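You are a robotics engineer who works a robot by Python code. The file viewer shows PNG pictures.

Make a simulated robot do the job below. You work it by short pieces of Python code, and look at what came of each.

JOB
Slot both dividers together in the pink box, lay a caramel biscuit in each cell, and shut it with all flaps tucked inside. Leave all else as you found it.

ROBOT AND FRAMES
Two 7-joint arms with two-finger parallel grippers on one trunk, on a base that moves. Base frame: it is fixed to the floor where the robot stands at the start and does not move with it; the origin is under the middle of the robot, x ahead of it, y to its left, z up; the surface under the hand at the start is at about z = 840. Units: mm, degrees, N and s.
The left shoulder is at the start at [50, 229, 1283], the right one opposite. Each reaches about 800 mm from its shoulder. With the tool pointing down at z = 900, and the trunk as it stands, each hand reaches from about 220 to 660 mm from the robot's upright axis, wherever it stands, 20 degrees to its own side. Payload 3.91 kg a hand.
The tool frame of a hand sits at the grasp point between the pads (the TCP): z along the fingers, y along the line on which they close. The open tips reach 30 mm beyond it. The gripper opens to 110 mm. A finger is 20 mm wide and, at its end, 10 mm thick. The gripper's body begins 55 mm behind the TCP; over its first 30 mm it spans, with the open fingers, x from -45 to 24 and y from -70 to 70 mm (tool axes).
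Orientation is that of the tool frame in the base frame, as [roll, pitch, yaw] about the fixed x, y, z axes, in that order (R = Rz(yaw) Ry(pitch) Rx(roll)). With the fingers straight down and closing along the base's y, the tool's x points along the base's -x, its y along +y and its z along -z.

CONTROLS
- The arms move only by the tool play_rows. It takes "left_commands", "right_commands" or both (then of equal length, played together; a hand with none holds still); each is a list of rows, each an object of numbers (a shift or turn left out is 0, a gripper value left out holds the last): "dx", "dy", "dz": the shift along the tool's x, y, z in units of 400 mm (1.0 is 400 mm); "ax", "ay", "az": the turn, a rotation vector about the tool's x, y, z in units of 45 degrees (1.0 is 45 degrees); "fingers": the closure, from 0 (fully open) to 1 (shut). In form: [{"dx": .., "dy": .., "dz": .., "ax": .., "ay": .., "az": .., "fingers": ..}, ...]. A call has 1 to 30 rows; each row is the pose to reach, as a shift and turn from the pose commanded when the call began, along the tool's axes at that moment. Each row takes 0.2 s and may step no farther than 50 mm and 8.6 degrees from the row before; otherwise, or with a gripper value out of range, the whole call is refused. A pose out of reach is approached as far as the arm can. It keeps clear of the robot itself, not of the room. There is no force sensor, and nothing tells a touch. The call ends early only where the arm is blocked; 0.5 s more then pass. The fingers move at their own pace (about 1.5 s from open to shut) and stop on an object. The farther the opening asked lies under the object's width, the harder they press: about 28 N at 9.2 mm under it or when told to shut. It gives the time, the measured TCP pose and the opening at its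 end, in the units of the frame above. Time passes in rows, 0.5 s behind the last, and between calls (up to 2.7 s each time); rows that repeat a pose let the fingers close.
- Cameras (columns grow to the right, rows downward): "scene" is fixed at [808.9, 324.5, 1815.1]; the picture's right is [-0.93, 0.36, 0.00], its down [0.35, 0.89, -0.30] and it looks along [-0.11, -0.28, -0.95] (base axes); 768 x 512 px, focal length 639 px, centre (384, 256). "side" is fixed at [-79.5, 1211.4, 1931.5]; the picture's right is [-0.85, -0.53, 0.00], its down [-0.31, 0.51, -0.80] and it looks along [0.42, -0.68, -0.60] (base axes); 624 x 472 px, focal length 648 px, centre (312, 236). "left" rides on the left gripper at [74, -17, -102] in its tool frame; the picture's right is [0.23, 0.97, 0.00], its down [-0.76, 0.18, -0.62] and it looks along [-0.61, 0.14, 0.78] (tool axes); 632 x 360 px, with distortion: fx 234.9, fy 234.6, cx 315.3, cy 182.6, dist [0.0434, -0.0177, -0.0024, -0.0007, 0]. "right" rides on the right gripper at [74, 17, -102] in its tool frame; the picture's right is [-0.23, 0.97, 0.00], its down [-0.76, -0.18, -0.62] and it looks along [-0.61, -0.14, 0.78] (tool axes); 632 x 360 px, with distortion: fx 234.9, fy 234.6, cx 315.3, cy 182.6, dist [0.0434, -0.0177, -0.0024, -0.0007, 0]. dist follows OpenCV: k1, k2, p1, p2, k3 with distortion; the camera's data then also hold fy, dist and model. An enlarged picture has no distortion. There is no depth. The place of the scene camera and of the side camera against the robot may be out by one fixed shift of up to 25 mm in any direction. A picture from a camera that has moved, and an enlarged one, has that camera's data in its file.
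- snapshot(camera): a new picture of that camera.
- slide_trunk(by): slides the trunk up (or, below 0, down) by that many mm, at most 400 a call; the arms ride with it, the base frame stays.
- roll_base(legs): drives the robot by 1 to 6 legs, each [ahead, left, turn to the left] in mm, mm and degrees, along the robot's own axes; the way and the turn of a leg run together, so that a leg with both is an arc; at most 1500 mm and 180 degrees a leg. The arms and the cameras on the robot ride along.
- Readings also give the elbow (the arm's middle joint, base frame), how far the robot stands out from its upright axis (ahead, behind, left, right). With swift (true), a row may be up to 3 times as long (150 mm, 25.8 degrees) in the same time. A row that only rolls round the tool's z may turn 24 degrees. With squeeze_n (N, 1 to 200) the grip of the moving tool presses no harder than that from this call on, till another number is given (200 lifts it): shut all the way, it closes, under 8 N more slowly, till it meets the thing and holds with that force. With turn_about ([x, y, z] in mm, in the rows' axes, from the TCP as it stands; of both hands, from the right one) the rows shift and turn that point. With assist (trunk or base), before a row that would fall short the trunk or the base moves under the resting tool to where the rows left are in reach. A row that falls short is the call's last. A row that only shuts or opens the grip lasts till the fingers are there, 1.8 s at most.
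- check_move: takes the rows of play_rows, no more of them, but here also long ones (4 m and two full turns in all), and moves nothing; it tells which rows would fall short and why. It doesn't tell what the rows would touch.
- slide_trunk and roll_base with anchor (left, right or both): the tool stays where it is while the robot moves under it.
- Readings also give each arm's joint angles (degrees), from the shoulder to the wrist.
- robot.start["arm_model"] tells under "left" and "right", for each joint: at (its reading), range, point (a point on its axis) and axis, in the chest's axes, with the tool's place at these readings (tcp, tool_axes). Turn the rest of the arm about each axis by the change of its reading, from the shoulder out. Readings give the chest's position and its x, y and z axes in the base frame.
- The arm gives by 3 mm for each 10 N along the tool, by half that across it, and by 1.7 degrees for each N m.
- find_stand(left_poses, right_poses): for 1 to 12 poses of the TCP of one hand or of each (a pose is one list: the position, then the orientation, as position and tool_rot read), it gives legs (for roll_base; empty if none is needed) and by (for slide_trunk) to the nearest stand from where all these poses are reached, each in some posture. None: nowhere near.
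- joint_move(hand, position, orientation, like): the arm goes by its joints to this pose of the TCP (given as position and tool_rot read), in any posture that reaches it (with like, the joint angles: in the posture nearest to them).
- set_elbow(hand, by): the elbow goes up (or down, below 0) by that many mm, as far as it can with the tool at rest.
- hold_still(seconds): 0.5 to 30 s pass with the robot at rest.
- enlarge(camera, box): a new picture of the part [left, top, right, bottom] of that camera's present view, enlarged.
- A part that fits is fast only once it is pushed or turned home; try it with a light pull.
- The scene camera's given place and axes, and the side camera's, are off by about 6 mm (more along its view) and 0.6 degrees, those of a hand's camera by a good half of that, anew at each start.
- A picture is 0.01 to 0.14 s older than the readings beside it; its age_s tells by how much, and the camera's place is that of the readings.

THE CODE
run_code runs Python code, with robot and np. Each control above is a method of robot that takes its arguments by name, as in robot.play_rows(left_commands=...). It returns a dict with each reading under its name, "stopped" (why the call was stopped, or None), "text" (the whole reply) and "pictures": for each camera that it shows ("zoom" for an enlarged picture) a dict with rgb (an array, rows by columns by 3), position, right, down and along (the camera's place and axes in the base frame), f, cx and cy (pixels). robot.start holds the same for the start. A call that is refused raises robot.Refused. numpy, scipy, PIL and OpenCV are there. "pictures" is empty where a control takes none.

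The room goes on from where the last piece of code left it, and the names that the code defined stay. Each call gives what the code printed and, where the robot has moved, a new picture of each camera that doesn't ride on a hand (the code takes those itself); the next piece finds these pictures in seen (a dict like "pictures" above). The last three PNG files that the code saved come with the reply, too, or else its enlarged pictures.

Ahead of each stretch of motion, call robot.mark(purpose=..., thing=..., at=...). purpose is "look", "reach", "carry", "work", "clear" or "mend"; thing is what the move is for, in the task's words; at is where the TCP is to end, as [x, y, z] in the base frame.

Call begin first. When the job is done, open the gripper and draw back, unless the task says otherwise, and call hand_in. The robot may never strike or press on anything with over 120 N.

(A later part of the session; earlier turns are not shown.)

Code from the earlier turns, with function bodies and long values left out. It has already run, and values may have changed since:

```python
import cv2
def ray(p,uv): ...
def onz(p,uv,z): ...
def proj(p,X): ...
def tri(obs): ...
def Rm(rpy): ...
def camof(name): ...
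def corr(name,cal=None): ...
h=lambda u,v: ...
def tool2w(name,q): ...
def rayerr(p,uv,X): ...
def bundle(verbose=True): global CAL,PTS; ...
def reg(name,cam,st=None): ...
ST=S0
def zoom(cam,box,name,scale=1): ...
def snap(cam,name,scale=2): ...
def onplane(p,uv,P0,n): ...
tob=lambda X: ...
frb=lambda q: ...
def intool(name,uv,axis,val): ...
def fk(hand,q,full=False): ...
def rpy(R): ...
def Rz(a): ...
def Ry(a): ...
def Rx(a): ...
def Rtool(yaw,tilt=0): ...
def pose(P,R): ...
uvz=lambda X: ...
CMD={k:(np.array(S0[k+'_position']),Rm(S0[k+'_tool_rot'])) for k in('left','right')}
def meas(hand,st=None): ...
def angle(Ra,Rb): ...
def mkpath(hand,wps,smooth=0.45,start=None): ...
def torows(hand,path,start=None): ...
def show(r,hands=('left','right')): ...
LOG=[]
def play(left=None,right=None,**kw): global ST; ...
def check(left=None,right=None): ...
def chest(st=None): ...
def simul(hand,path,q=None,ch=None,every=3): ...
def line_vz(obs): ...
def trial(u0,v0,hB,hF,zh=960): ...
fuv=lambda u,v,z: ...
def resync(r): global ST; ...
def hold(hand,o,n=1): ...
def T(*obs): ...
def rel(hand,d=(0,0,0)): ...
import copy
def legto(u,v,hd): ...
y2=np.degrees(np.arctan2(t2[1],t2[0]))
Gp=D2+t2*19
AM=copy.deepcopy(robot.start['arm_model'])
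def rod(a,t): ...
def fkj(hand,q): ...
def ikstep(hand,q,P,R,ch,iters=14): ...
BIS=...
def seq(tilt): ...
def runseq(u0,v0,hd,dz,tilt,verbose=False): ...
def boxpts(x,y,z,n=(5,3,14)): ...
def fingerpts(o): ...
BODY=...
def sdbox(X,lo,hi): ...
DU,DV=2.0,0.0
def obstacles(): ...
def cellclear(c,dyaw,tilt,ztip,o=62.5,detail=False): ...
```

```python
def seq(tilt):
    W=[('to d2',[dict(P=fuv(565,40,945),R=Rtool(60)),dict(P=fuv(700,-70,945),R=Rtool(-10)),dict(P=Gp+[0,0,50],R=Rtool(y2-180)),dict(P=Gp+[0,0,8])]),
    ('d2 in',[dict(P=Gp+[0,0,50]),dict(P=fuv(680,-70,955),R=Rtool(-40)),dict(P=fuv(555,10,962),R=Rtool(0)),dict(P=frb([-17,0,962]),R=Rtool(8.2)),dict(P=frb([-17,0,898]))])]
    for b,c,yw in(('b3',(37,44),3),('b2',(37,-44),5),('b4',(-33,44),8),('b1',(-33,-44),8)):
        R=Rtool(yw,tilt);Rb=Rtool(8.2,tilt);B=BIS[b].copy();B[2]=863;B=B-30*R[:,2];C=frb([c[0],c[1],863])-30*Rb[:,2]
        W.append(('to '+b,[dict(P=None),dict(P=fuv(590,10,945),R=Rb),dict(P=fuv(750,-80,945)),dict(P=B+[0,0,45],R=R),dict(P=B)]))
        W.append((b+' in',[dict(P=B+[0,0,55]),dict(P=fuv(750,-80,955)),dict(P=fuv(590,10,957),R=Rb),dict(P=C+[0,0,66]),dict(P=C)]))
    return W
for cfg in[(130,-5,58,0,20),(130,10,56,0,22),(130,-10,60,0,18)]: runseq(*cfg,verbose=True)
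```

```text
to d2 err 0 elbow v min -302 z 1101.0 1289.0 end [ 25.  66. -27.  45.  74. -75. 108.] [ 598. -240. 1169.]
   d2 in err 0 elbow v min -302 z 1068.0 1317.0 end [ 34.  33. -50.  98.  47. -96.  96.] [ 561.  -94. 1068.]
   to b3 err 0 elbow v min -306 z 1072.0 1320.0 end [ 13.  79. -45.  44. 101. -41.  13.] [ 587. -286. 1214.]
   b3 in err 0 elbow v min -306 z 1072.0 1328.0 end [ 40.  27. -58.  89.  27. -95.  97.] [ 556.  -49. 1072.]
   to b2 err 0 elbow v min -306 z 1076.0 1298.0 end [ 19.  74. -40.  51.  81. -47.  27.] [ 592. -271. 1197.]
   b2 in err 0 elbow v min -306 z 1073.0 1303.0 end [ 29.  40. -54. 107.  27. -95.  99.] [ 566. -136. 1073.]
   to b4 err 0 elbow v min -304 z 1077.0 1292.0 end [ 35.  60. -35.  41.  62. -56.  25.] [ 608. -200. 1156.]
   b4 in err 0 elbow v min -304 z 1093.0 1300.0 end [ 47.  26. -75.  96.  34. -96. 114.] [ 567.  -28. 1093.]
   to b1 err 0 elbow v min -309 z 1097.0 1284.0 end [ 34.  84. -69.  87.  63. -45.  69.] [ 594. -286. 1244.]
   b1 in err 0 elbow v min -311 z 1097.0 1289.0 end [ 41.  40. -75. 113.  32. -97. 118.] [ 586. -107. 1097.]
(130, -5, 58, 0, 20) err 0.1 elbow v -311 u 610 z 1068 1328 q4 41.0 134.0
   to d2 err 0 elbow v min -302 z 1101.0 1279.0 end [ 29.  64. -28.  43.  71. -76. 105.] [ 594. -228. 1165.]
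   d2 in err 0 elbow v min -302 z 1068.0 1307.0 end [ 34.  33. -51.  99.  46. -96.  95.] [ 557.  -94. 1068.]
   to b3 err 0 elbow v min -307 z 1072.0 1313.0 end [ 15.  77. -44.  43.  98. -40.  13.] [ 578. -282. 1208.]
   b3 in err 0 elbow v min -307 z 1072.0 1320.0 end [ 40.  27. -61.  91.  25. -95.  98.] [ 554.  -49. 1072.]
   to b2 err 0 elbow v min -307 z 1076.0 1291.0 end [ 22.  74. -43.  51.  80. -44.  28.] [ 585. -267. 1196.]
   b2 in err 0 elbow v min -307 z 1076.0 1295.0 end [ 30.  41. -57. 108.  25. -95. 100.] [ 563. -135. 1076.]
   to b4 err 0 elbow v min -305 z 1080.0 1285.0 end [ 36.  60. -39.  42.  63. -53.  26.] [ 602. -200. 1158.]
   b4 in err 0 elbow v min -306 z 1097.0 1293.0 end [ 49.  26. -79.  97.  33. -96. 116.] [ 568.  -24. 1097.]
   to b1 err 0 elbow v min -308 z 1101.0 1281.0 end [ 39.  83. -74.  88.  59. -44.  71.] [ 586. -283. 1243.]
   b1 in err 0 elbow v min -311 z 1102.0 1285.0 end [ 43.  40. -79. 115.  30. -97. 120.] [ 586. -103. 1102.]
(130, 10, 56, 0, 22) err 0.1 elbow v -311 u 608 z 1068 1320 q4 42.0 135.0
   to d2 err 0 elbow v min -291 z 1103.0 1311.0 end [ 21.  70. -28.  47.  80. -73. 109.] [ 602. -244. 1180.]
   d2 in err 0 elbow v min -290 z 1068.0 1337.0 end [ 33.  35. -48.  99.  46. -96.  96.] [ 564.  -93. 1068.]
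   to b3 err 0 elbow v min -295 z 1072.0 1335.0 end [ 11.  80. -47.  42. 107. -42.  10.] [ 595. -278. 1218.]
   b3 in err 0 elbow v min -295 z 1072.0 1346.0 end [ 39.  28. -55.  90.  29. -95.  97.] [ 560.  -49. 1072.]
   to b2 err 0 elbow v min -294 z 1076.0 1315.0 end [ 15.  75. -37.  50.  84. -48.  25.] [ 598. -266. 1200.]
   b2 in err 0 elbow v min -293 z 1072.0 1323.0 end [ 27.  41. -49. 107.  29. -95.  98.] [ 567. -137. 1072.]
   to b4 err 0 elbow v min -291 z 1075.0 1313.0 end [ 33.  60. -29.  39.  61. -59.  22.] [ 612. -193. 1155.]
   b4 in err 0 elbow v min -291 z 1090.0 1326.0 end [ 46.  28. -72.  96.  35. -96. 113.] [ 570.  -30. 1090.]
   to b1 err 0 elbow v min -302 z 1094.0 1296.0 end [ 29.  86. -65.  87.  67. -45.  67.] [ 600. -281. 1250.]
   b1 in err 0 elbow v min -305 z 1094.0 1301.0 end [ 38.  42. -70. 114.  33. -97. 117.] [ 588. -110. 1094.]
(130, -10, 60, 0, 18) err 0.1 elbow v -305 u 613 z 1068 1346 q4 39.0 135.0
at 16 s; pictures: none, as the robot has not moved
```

```python
def seq(tilt):
    W=[('to d2',[dict(P=fuv(568,40,945),R=Rtool(60)),dict(P=fuv(660,-20,945),R=Rtool(15)),dict(P=fuv(770,-70,945),R=Rtool(-35)),dict(P=Gp+[0,0,50],R=Rtool(y2-180)),dict(P=Gp+[0,0,8])]),
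    ('d2 in',[dict(P=Gp+[0,0,50]),dict(P=fuv(760,-70,950),R=Rtool(-60)),dict(P=fuv(640,-25,955),R=Rtool(-25)),dict(P=fuv(552,25,962),R=Rtool(0)),dict(P=frb([-17,0,962]),R=Rtool(8.2)),dict(P=frb([-17,0,898]))])]
    for b,c,yw in(('b3',(37,44),3),('b2',(37,-44),5),('b4',(-33,44),8),('b1',(-33,-44),8)):
        R=Rtool(yw,tilt);Rb=Rtool(8.2,tilt);B=BIS[b].copy();B[2]=863;B=B-30*R[:,2];C=frb([c[0],c[1],863])-30*Rb[:,2]
        W.append(('to '+b,[dict(P=None),dict(P=fuv(592,10,945),R=Rb),dict(P=fuv(770,-55,945)),dict(P=B+[0,0,45],R=R),dict(P=B)]))
        W.append((b+' in',[dict(P=B+[0,0,55]),dict(P=fuv(770,-55,955)),dict(P=fuv(592,10,957),R=Rb),dict(P=C+[0,0,66]),dict(P=C)]))
    return W
for cfg in[(131,10,63,0,20),(131,25,60,0,20),(131,-10,66,0,18)]: runseq(*cfg,verbose=True)
zoom('scene',[490,70,630,170],'s_sk',1);zoom('side',[385,370,500,450],'d_sk',1)
```

```text
to d2 err 0 elbow v min -249 z 1114.0 1328.0 end [ 13.  78. -36.  48.  97. -65. 106.] [ 612. -228. 1213.]
   d2 in err 0 elbow v min -248 z 1074.0 1352.0 end [ 27.  41. -45. 106.  48. -95.  99.] [ 576.  -93. 1074.]
   to b3 err 0 elbow v min -256 z 1077.0 1360.0 end [ 12.  85. -68.  42. 135. -32.  -1.] [ 608. -245. 1242.]
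   b3 in err 0 elbow v min -257 z 1075.0 1376.0 end [ 35.  35. -55.  97.  28. -96. 101.] [ 575.  -46. 1075.]
   to b2 err 0 elbow v min -251 z 1079.0 1337.0 end [  8.  84. -48.  52. 103. -36.  23.] [ 609. -242. 1237.]
   b2 in err 0 elbow v min -251 z 1082.0 1348.0 end [ 21.  48. -47. 113.  27. -95. 102.] [ 578. -134. 1082.]
   to b4 err 0 elbow v min -247 z 1086.0 1341.0 end [ 18.  67. -25.  46.  69. -53.  25.] [ 611. -197. 1168.]
   b4 in err 0 elbow v min -248 z 1098.0 1358.0 end [ 45.  35. -74. 104.  35. -97. 119.] [ 588.  -18. 1098.]
   to b1 err 0 elbow v min -266 z 1102.0 1310.0 end [ 28.  93. -73.  90.  66. -35.  73.] [ 605. -254. 1281.]
   b1 in err 0 elbow v min -269 z 1109.0 1316.0 end [ 36.  48. -73. 120.  31. -96. 123.] [ 604.  -96. 1109.]
(131, 10, 63, 0, 20) err 0.1 elbow v -269 u 626 z 1074 1376 q4 42.0 139.0
   to d2 err 0 elbow v min -258 z 1111.0 1311.0 end [ 19.  73. -33.  45.  88. -69. 105.] [ 602. -222. 1194.]
   d2 in err 0 elbow v min -257 z 1073.0 1335.0 end [ 28.  40. -47. 106.  48. -96.  97.] [ 570.  -93. 1073.]
   to b3 err 0 elbow v min -262 z 1076.0 1342.0 end [ 11.  81. -55.  38. 122. -37.   1.] [ 595. -247. 1223.]
   b3 in err 0 elbow v min -262 z 1073.0 1356.0 end [ 36.  34. -56.  98.  28. -96. 100.] [ 569.  -48. 1073.]
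   to b2 err 0 elbow v min -260 z 1077.0 1319.0 end [ 12.  80. -44.  50.  95. -40.  21.] [ 597. -242. 1218.]
   b2 in err 0 elbow v min -260 z 1082.0 1328.0 end [ 23.  47. -50. 113.  27. -94. 101.] [ 572. -135. 1082.]
   to b4 err 0 elbow v min -257 z 1086.0 1321.0 end [ 26.  65. -29.  43.  67. -54.  22.] [ 607. -187. 1163.]
   b4 in err 0 elbow v min -256 z 1096.0 1334.0 end [ 45.  33. -75. 104.  34. -97. 118.] [ 584.  -21. 1096.]
   to b1 err 0 elbow v min -271 z 1101.0 1298.0 end [ 31.  90. -73.  89.  66. -38.  69.] [ 595. -258. 1270.]
   b1 in err 0 elbow v min -274 z 1108.0 1304.0 end [ 37.  47. -75. 120.  31. -96. 121.] [ 598. -100. 1108.]
(131, 25, 60, 0, 20) err 0.1 elbow v -274 u 617 z 1073 1356 q4 38.0 138.0
   to d2 err 0 elbow v min -244 z 1116.0 1339.0 end [  8.  82. -40.  51. 105. -61. 108.] [ 622. -233. 1231.]
   d2 in err 0 elbow v min -243 z 1074.0 1363.0 end [ 26.  42. -43. 105.  48. -95.  99.] [ 581.  -92. 1074.]
   to b3 err 0 elbow v min -255 z 1078.0 1371.0 end [ 15.  87. -77.  43. 143. -33.  -2.] [ 620. -243. 1251.]
   b3 in err 0 elbow v min -257 z 1074.0 1385.0 end [ 34.  36. -51.  96.  30. -96. 100.] [ 577.  -47. 1074.]
   to b2 err 0 elbow v min -245 z 1078.0 1353.0 end [  5.  86. -50.  52. 110. -36.  22.] [ 621. -240. 1247.]
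   b2 in err 0 elbow v min -245 z 1076.0 1368.0 end [ 18.  47. -41. 112.  29. -95. 101.] [ 579. -135. 1076.]
   to b4 err 0 elbow v min -246 z 1080.0 1368.0 end [ 14.  67. -16.  45.  67. -57.  24.] [ 617. -199. 1164.]
   b4 in err 0 elbow v min -245 z 1094.0 1388.0 end [ 43.  35. -69. 102.  36. -97. 117.] [ 588.  -22. 1094.]
   to b1 err 0 elbow v min -261 z 1098.0 1322.0 end [ 22.  94. -69.  90.  71. -35.  72.] [ 617. -251. 1289.]
   b1 in err 0 elbow v min -263 z 1104.0 1328.0 end [ 33.  49. -67. 118.  33. -96. 121.] [ 605. -101. 1104.]
(131, -10, 66, 0, 18) err 0.1 elbow v -263 u 631 z 1074 1388 q4 43.0 138.0
at 16 s; pictures: s_sk.png, d_sk.png
```

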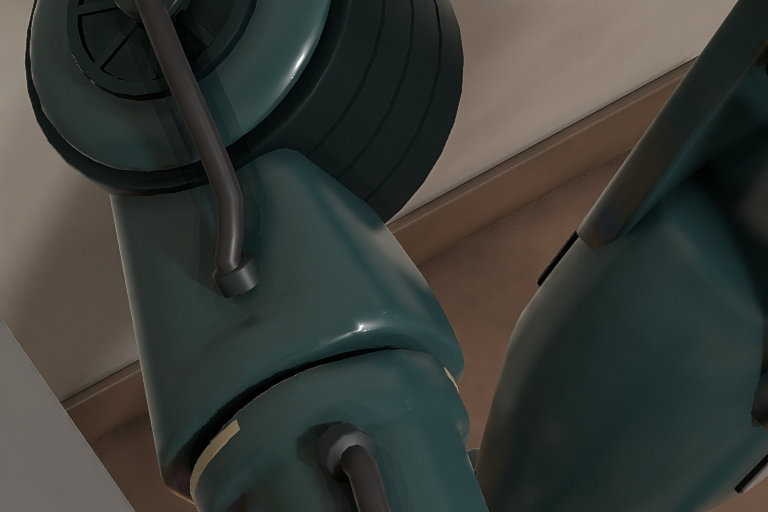

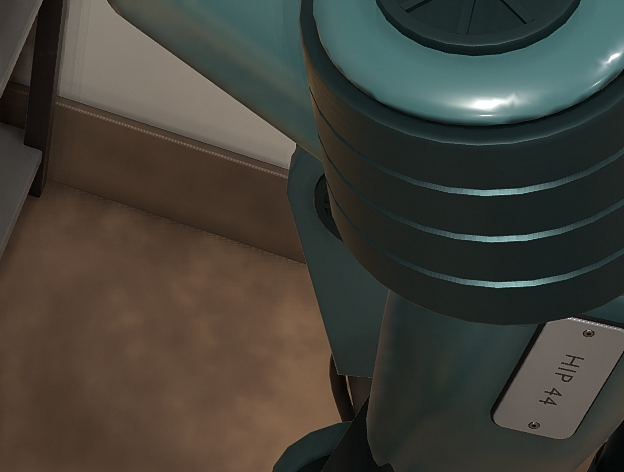

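```python
print('skirt top',line_vz([('d_sk',(150,121)),('s_sk',(550,133))]),'foot',line_vz([('d_sk',(150,213)),('s_sk',(520,208))]))
for uv in[(1000,348),(1120,355),(1140,208),(1045,35),(1004,249)]:
    print(uv,[uvz(onz(corr('r4'),h(*uv),z)).round(0) for z in(0,400,700)])
snap('left','l1')
```

```text
skirt top [-368.1   79.4] foot [-361.8   -3.9]
(1000, 348) [array([-265., 1137.,    0.]), array([ 41., 762., 400.]), array([271., 480., 700.])]
(1120, 355) [array([-589., 1238.,    0.]), array([-161.,  824.,  400.]), array([161., 514., 700.])]
(1140, 208) [array([-468.,  786.,    0.]), array([-85., 543., 400.]), array([202., 360., 700.])]
(1045, 35) [array([-165.,  389.,    0.]), array([103., 295., 400.]), array([305., 225., 700.])]
(1004, 249) [array([-201.,  823.,    0.]), array([ 81., 566., 400.]), array([293., 373., 700.])]
at 16 s; pictures: l1.png
```

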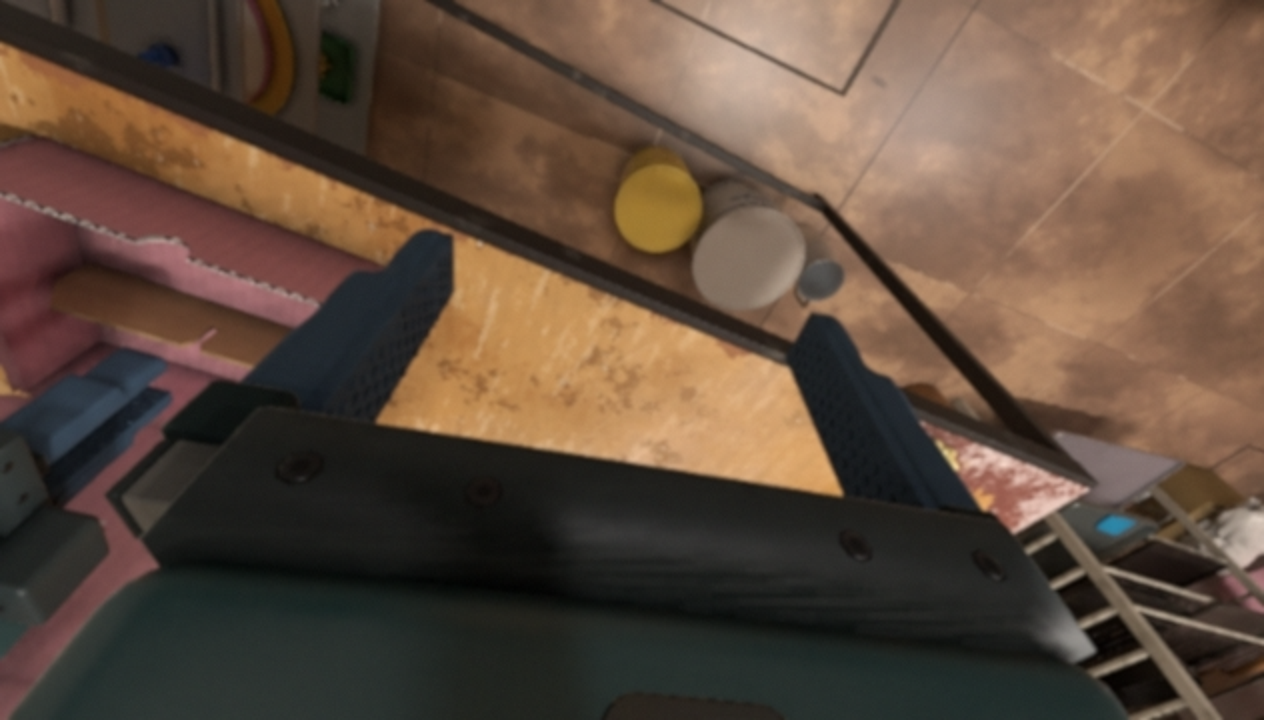

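```python
robot.mark(purpose='reach',thing='second divider (slot down)',at=list(Gp+[0,0,8]))
leg=legto(131,18,61.5);print(leg)
r=robot.roll_base(legs=[leg],anchor='right');resync(r)
print(uvz(r['robot x, y, heading'][:2]+[0]))
snap('right','r7')
```

```text
[-12.471090940511681, -38.779941398364976, 41.3]
t 22.2 stopped None base [123.8, 38.7, 61.6] chest z 1283.2 out [460.0, 295.0, 594.0, 517.0]
  left [   5.5  447.8 1032. ] [-179.9, 0.1, -118.5] open 110.0 err [0. 0. 0.] 0.0 | box [-494.2  236.4 1032. ] elbow uv [-225.6  433.5 1273.3] q [79.7, 80.6, -93.5, 135.0, -100.9, 81.6, -124.8]
  right [522.5 285.7 951.6] [-179.8, 0.2, -81.7] open 16.7 err [0. 0. 0.] 0.0 | box [ -5.7   2.2 951.6] elbow uv [ 604.8  -90.1 1111.9] q [36.8, 46.5, -49.5, 109.9, 57.0, -97.7, 11.5]
[128.1  20.6   0. ]
at 22 s; pictures: scene, side, r7.png
```

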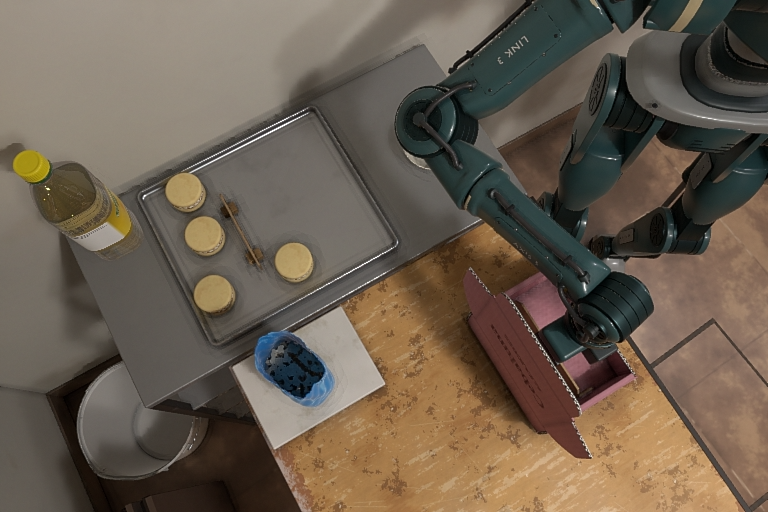

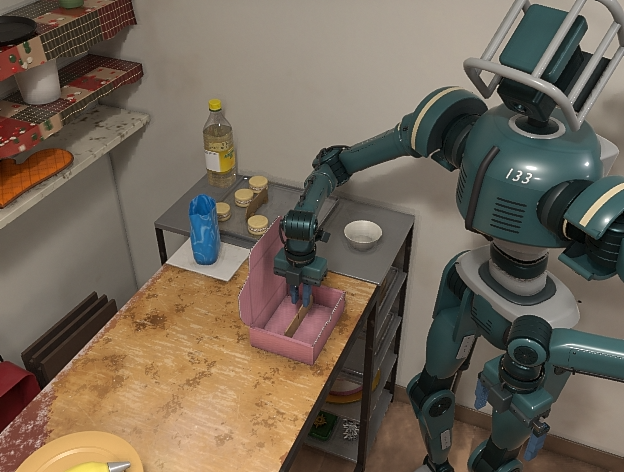

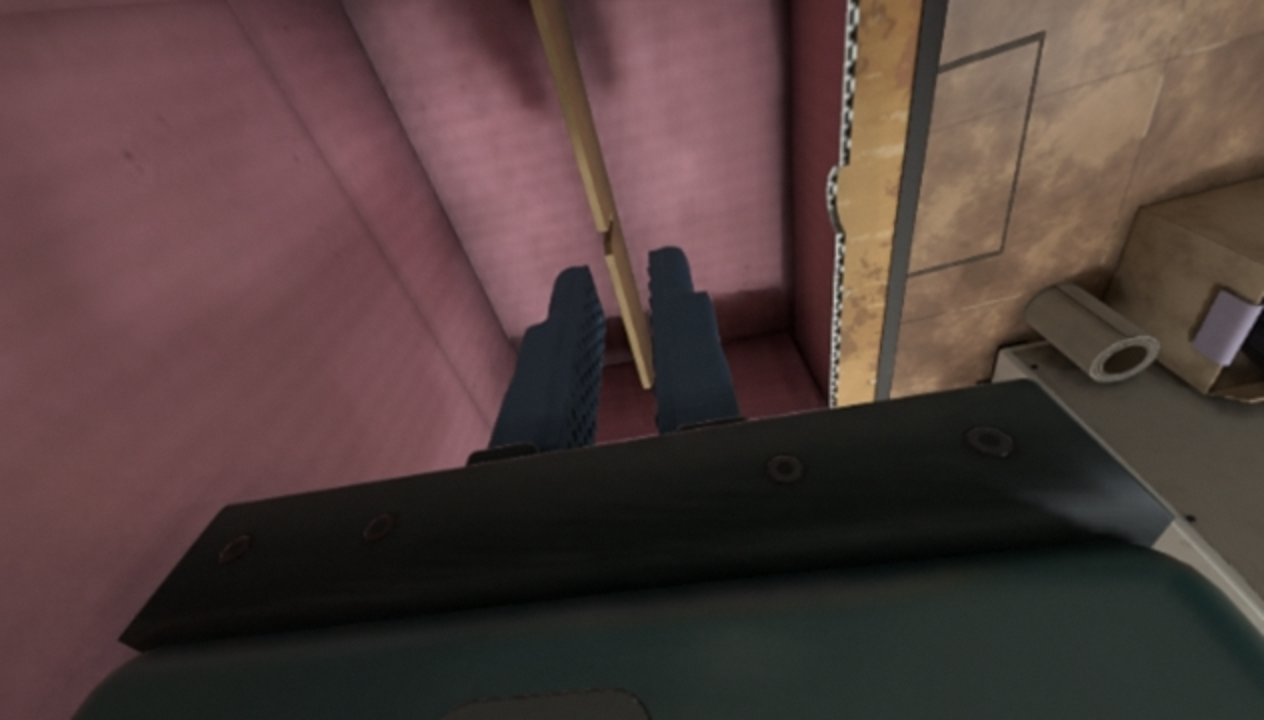

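```python
pr=mkpath('right',[dict(P=fuv(566,45,948),R=Rtool(48),w=7.9),dict(P=fuv(660,-20,948),R=Rtool(10),w=7.9),dict(P=fuv(770,-70,948),R=Rtool(-33),w=7.9),dict(P=[Gp[0],Gp[1],940],R=Rtool(y2-180),w=7.9,o=20)],smooth=0.7)
print(len(pr));simul('right',pr,every=4);check(right=pr)
play(right=pr)
snap('right','r8');zoom('right',[200,0,420,240],'r8_z',2)
```

```text
25
0 tcp uv [558.3 201.7 951.5] q [ 36.  48. -49. 111.  57. -97.  13.] err 0.0 elbow uv [ 601.  -95. 1112.]
4 tcp uv [562.9 107.5 949.4] q [ 19.  65. -39. 124.  60. -89.  41.] err 0.0 elbow uv [ 600. -191. 1152.]
8 tcp uv [596.1  24.3 948. ] q [  2.  89. -34. 127.  69. -66.  67.] err 0.1 elbow uv [ 601. -247. 1267.]
12 tcp uv [674.3 -26.2 948. ] q [  1. 100. -39. 114.  84. -51.  80.] err 0.0 elbow uv [ 598. -247. 1327.]
16 tcp uv [754.5 -63.4 947.9] q [  2.  98. -39.  96.  96. -53.  90.] err 0.0 elbow uv [ 599. -249. 1316.]
20 tcp uv [ 826.9 -121.7  943.8] q [  3.  93. -37.  75. 103. -59. 100.] err 0.1 elbow uv [ 601. -248. 1287.]
24 tcp uv [ 878.8 -168.9  940. ] q [ 12.  82. -32.  52.  96. -70. 108.] err 0.0 elbow uv [ 604. -236. 1233.]
every row is in reach
t 27.7 stopped None base [123.8, 38.7, 61.6] chest z 1282.9 out [391.0, 295.0, 594.0, 774.0]
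  right [894.3 -41.2 939.6] [-179.9, -0.2, 98.1] open 20.6 err [ 0.4  0.5 -0.4] 0.38 | box [ 315.7 -374.4  939.6] elbow uv [ 604.8 -237.2 1232.6] q [12.9, 81.5, -32.4, 51.8, 95.8, -69.8, 107.5]
at 28 s; pictures: scene, side, r8.png, r8_z.png
```

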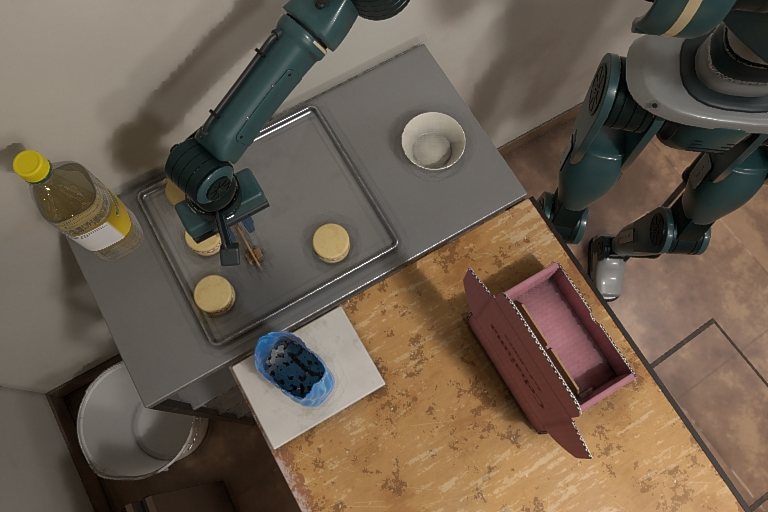

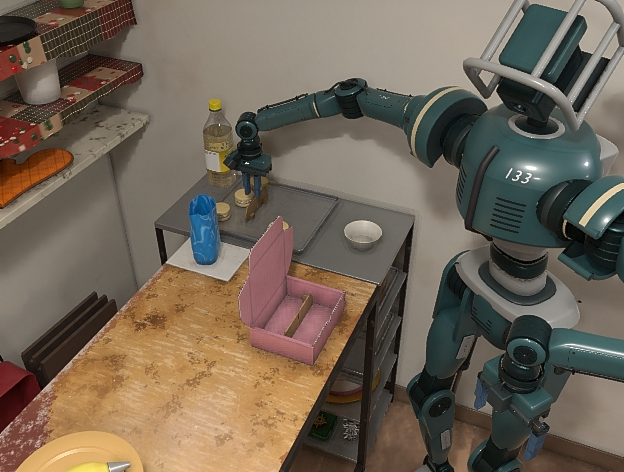

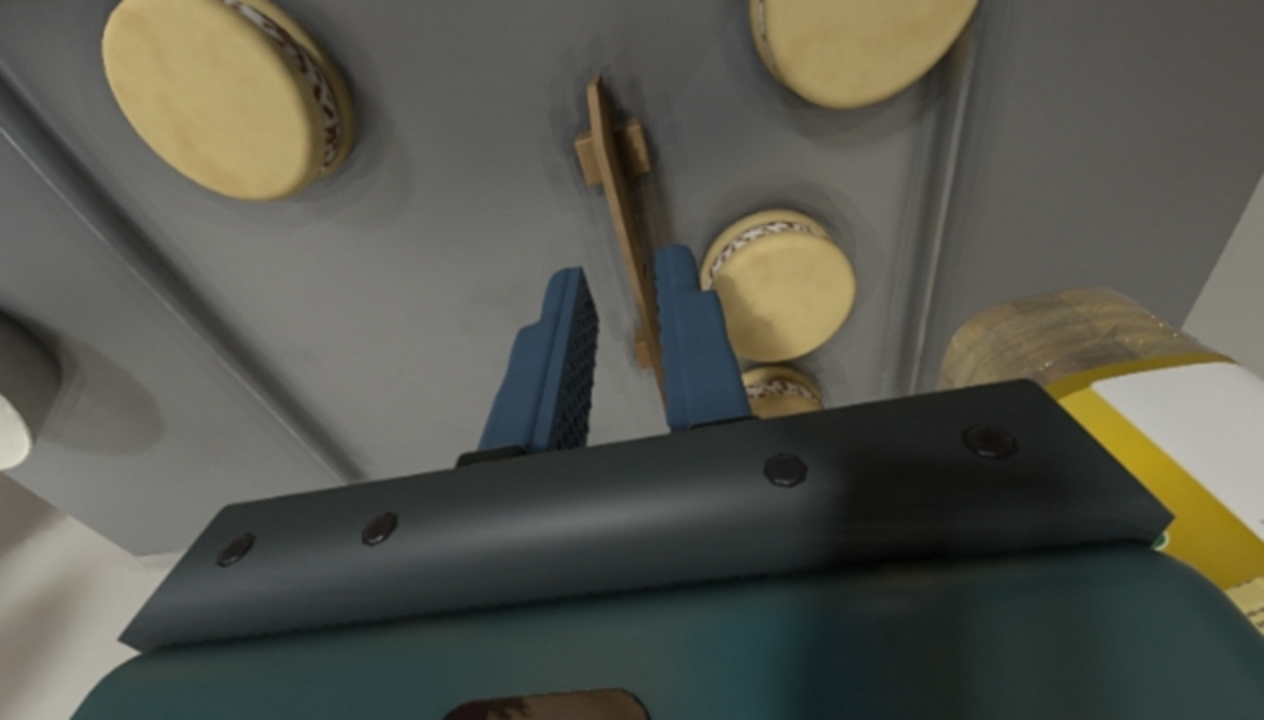

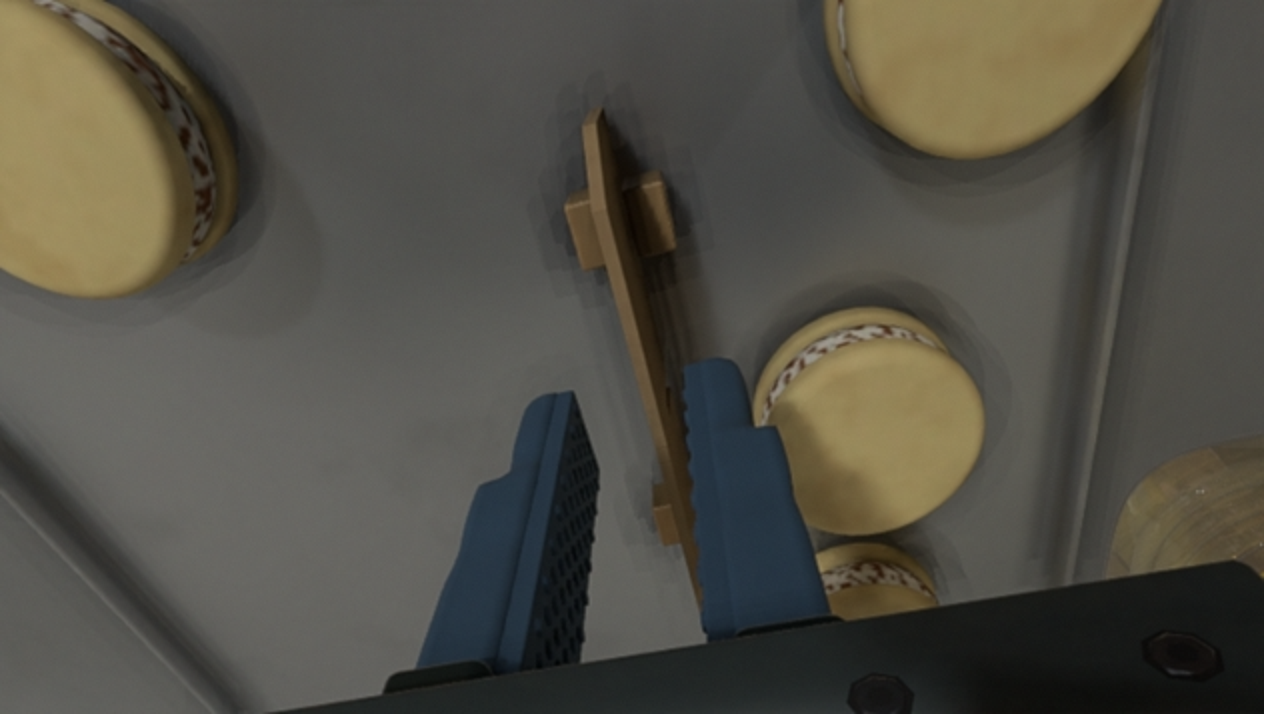

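```python
zt=meas('right')[0][2]-890.4
for uv in[(599,210),(631,330),(664,460),(695,590)]: print(uv,intool('r8_z',h(*uv),2,zt))
print('shoulder',intool('r8_z',h(590,126),2,zt+21))
zoom('scene',[170,150,380,330],'s_t2',2);zoom('side',[240,270,364,372],'d_p3',2);zoom('scene',[505,265,635,415],'s_p3',2)
```

```text
(599, 210) [34.5 -3.5 49.2]
(631, 330) [ 9.6 -3.2 49.2]
(664, 460) [-24.1  -3.2  49.2]
(695, 590) [-68.   -3.7  49.2]
shoulder [46.1 -3.5 70.2]
at 28 s; pictures: s_t2.png, d_p3.png, s_p3.png
```

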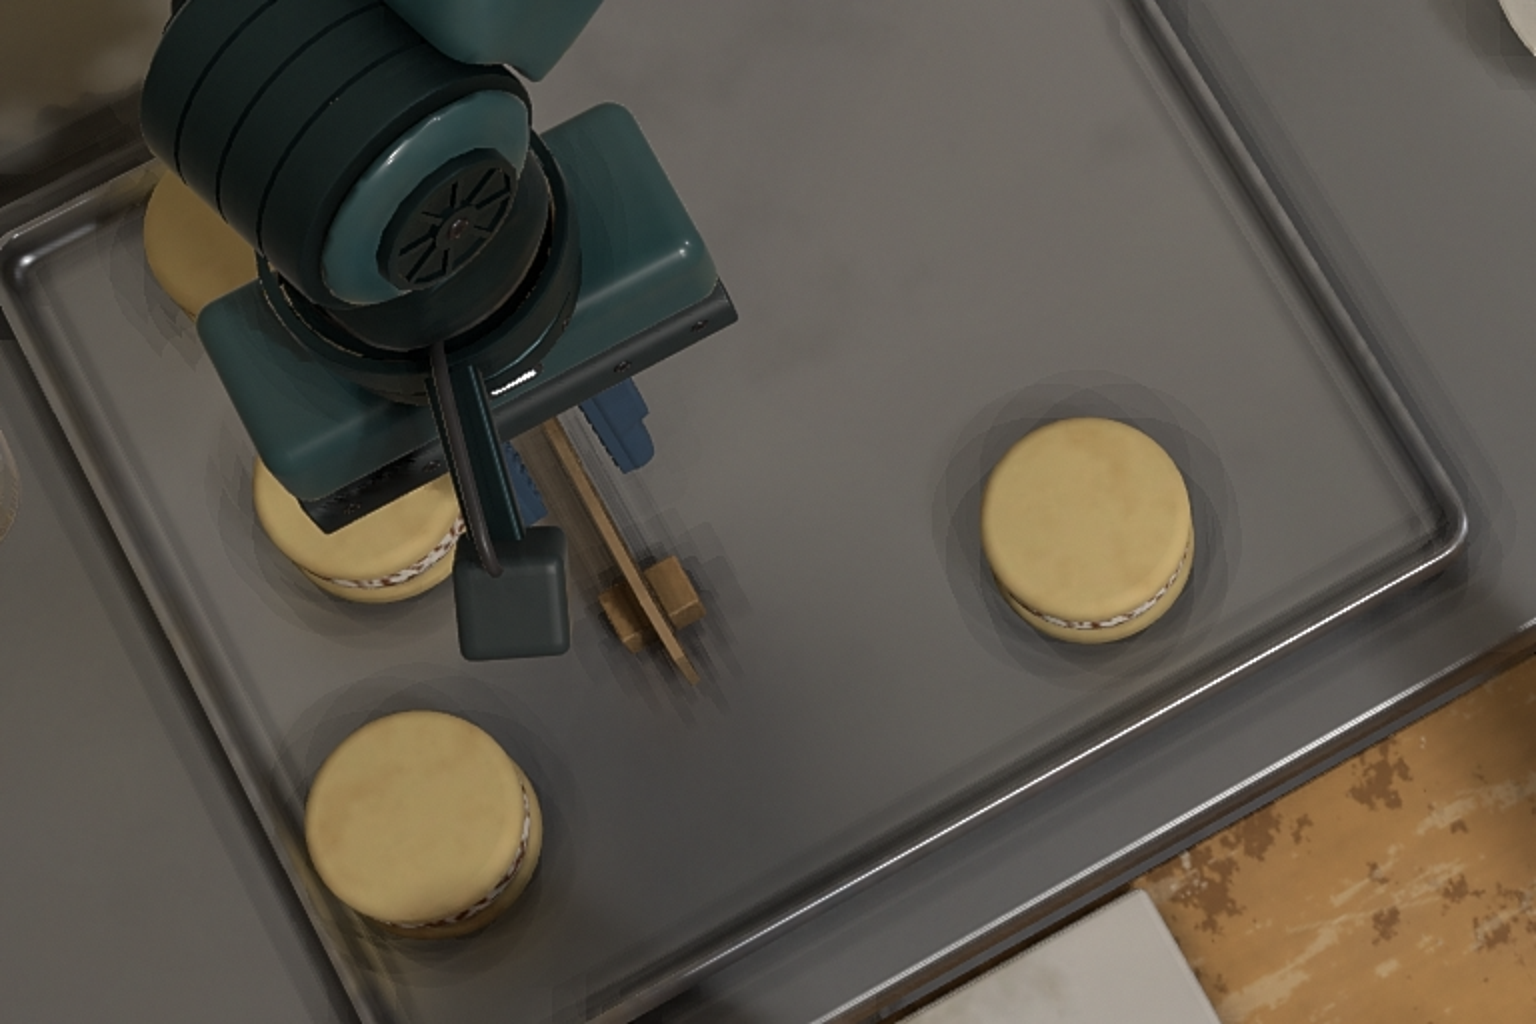

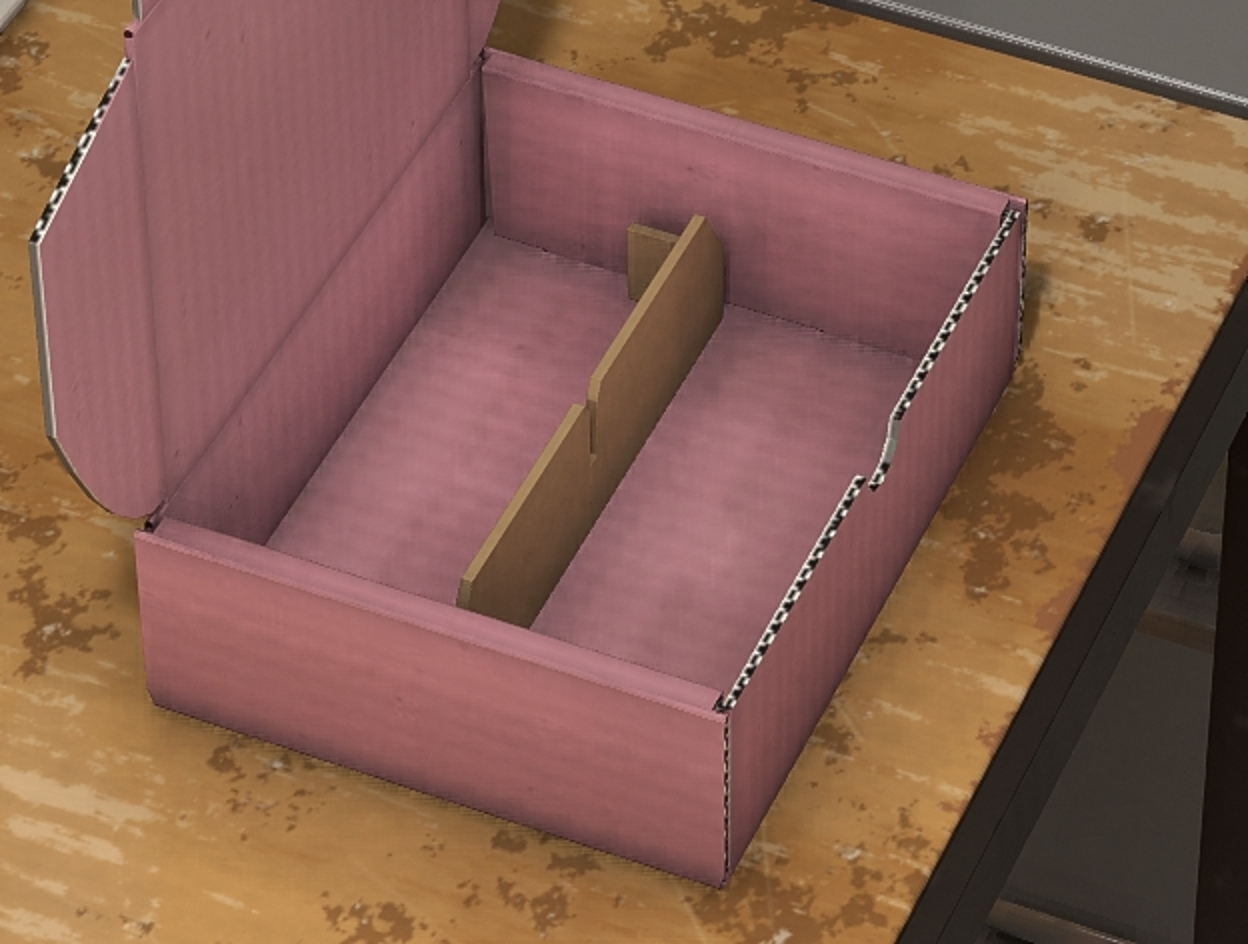

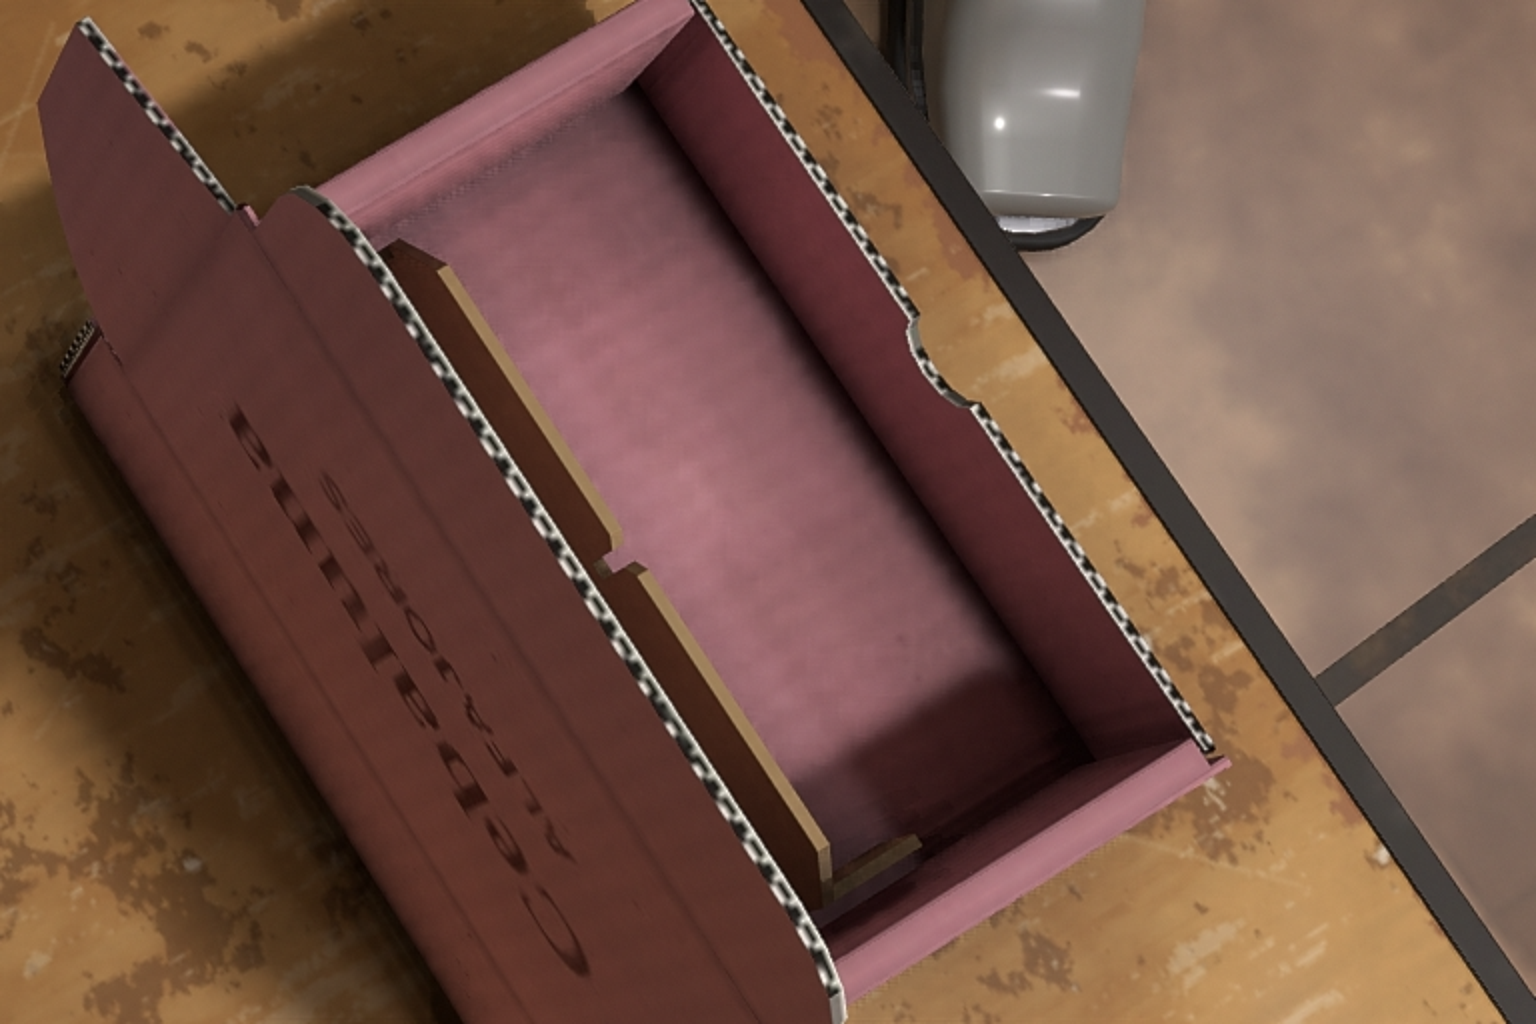

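```python
for nm,o in dict(tm=[('s_p3',h(444,268)),('d_p3',h(699,217))],tp=[('s_p3',h(824,849)),('d_p3',h(467,580))],sm=[('s_p3',h(617,533)),('d_p3',h(596,378))],sp=[('s_p3',h(642,570)),('d_p3',h(577,406))],FL=[('s_p3',h(1229,764)),('d_p3',h(724,714))],nm=[('s_p3',h(914,318)),('d_p3',h(899,416))],np_=[('s_p3',h(978,405)),('d_p3',h(859,478))]).items():
    X,e=T(*o);print(nm,tob(X),e)
CMD['right']=meas('right');P,R=CMD['right']
Pg=P+R@np.array([-2.7,-3.3,0]);Pg[2]=898
pr=mkpath('right',[dict(P=Pg+[0,0,22],R=Rtool(rpy(R)[2]+180),o=17,v=20),dict(P=Pg,o=14,v=20)])
play(right=pr)
zoom('right',[240,20,400,230],'r9_z',2)
```

```text
tm [  3.  -71.7 888. ] [0.3, 0.3]
tp [  2.5  71.5 887.8] [0.1, 0.1]
sm [  2.8  -5.2 888.3] [0.1, 0.1]
sp [  2.9   4.5 887.3] [0.6, 0.6]
FL [-76.8  98.3 900.1] [0.2, 0.2]
nm [-75.9 -12.  898.6] [0.7, 0.7]
np_ [-75.8  11.  898.4] [0.4, 0.4]
t 28.9 stopped None base [123.8, 38.7, 61.6] chest z 1282.9 out [387.0, 295.0, 594.0, 772.0]
  right [890.1 -45.7 899.1] [179.8, 0.1, 98.1] open 13.8 err [-1.3 -1.4  1.1] 0.22 | box [ 310.9 -378.3  899.1] elbow uv [ 603.  -227.2 1203.2] q [13.4, 76.3, -33.2, 47.3, 92.9, -66.7, 105.7]
at 29 s; pictures: scene, side, r9_z.png
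```

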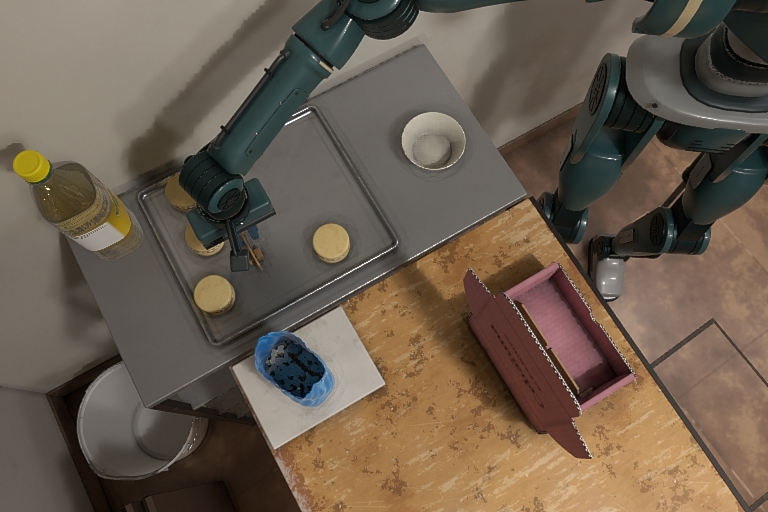

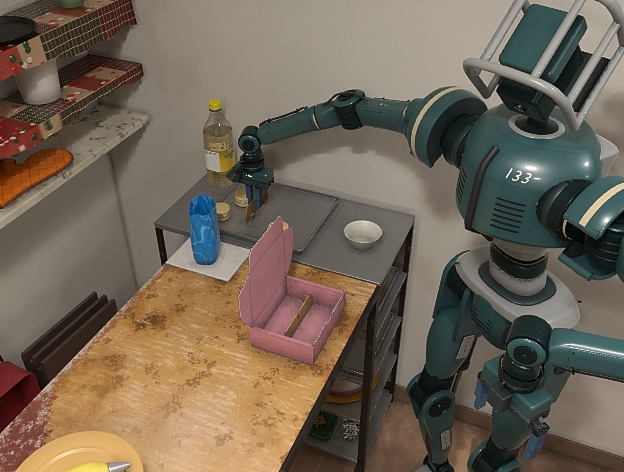

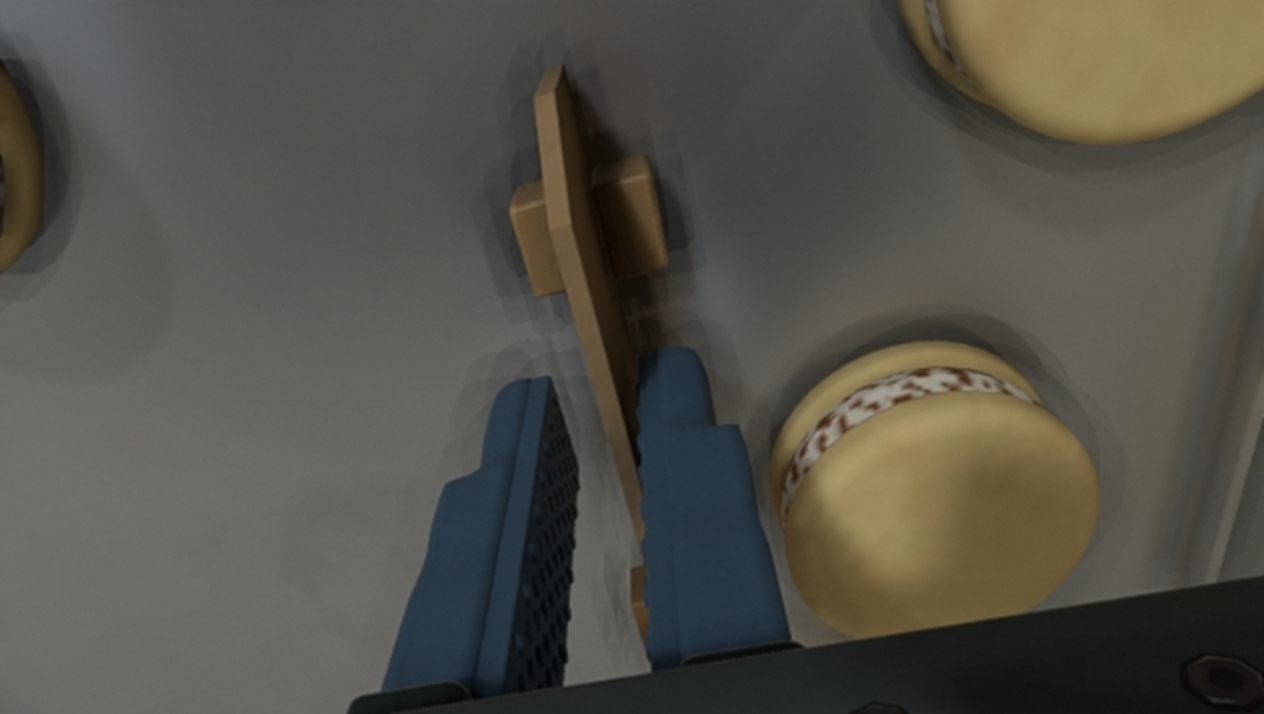

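```python
X,e=T(('r9_z',h(561,228)),('r8_z',h(599,210)));print(X,e)
for zt in(8,9,10):
    print(zt,[intool('r9_z',h(*uv),2,zt) for uv in[(561,228),(599,370),(632,480)]],intool('r9_z',h(545,95),2,zt+21),intool('r9_z',h(555,68),2,zt+46))
```

```text
[885.2 -10.4 877.3] [0.5, 0.5]
8 [array([39.4,  2.4,  8. ]), array([19.7,  2.5,  8. ]), array([0.7, 3.1, 8. ])] [51.1  2.2 29. ] [51.  2. 54.]
9 [array([39.2,  2.3,  9. ]), array([19.2,  2.4,  9. ]), array([0.1, 3. , 9. ])] [51.   2.1 30. ] [50.9  1.9 55. ]
10 [array([38.9,  2.2, 10. ]), array([18.7,  2.3, 10. ]), array([-0.5,  2.9, 10. ])] [50.8  2.  31. ] [50.8  1.8 56. ]
at 29 s; pictures: none, as the robot has not moved
```

```python
P,R=CMD['right'];Pg=P+R@np.array([1.5,2.2,0])
play(right=[(Pg,R,9.),(Pg,R,0.)])
zoom('right',[240,20,400,230],'r10_z',2)
G2=meas('right')
```

```text
t 30.2 stopped None base [123.9, 38.7, 61.6] chest z 1282.8 out [390.0, 295.0, 593.0, 773.0]
  right [893.6 -42.8 897.1] [179.6, 0.2, 98.3] open 1.9 err [ 0.2 -0.3 -0.9] 0.49 | box [ 314.8 -375.9  897.1] elbow uv [ 604.7 -220.9 1205. ] q [14.6, 75.7, -33.2, 46.6, 91.8, -67.0, 105.5]
at 30 s; pictures: scene, side, r10_z.png
```

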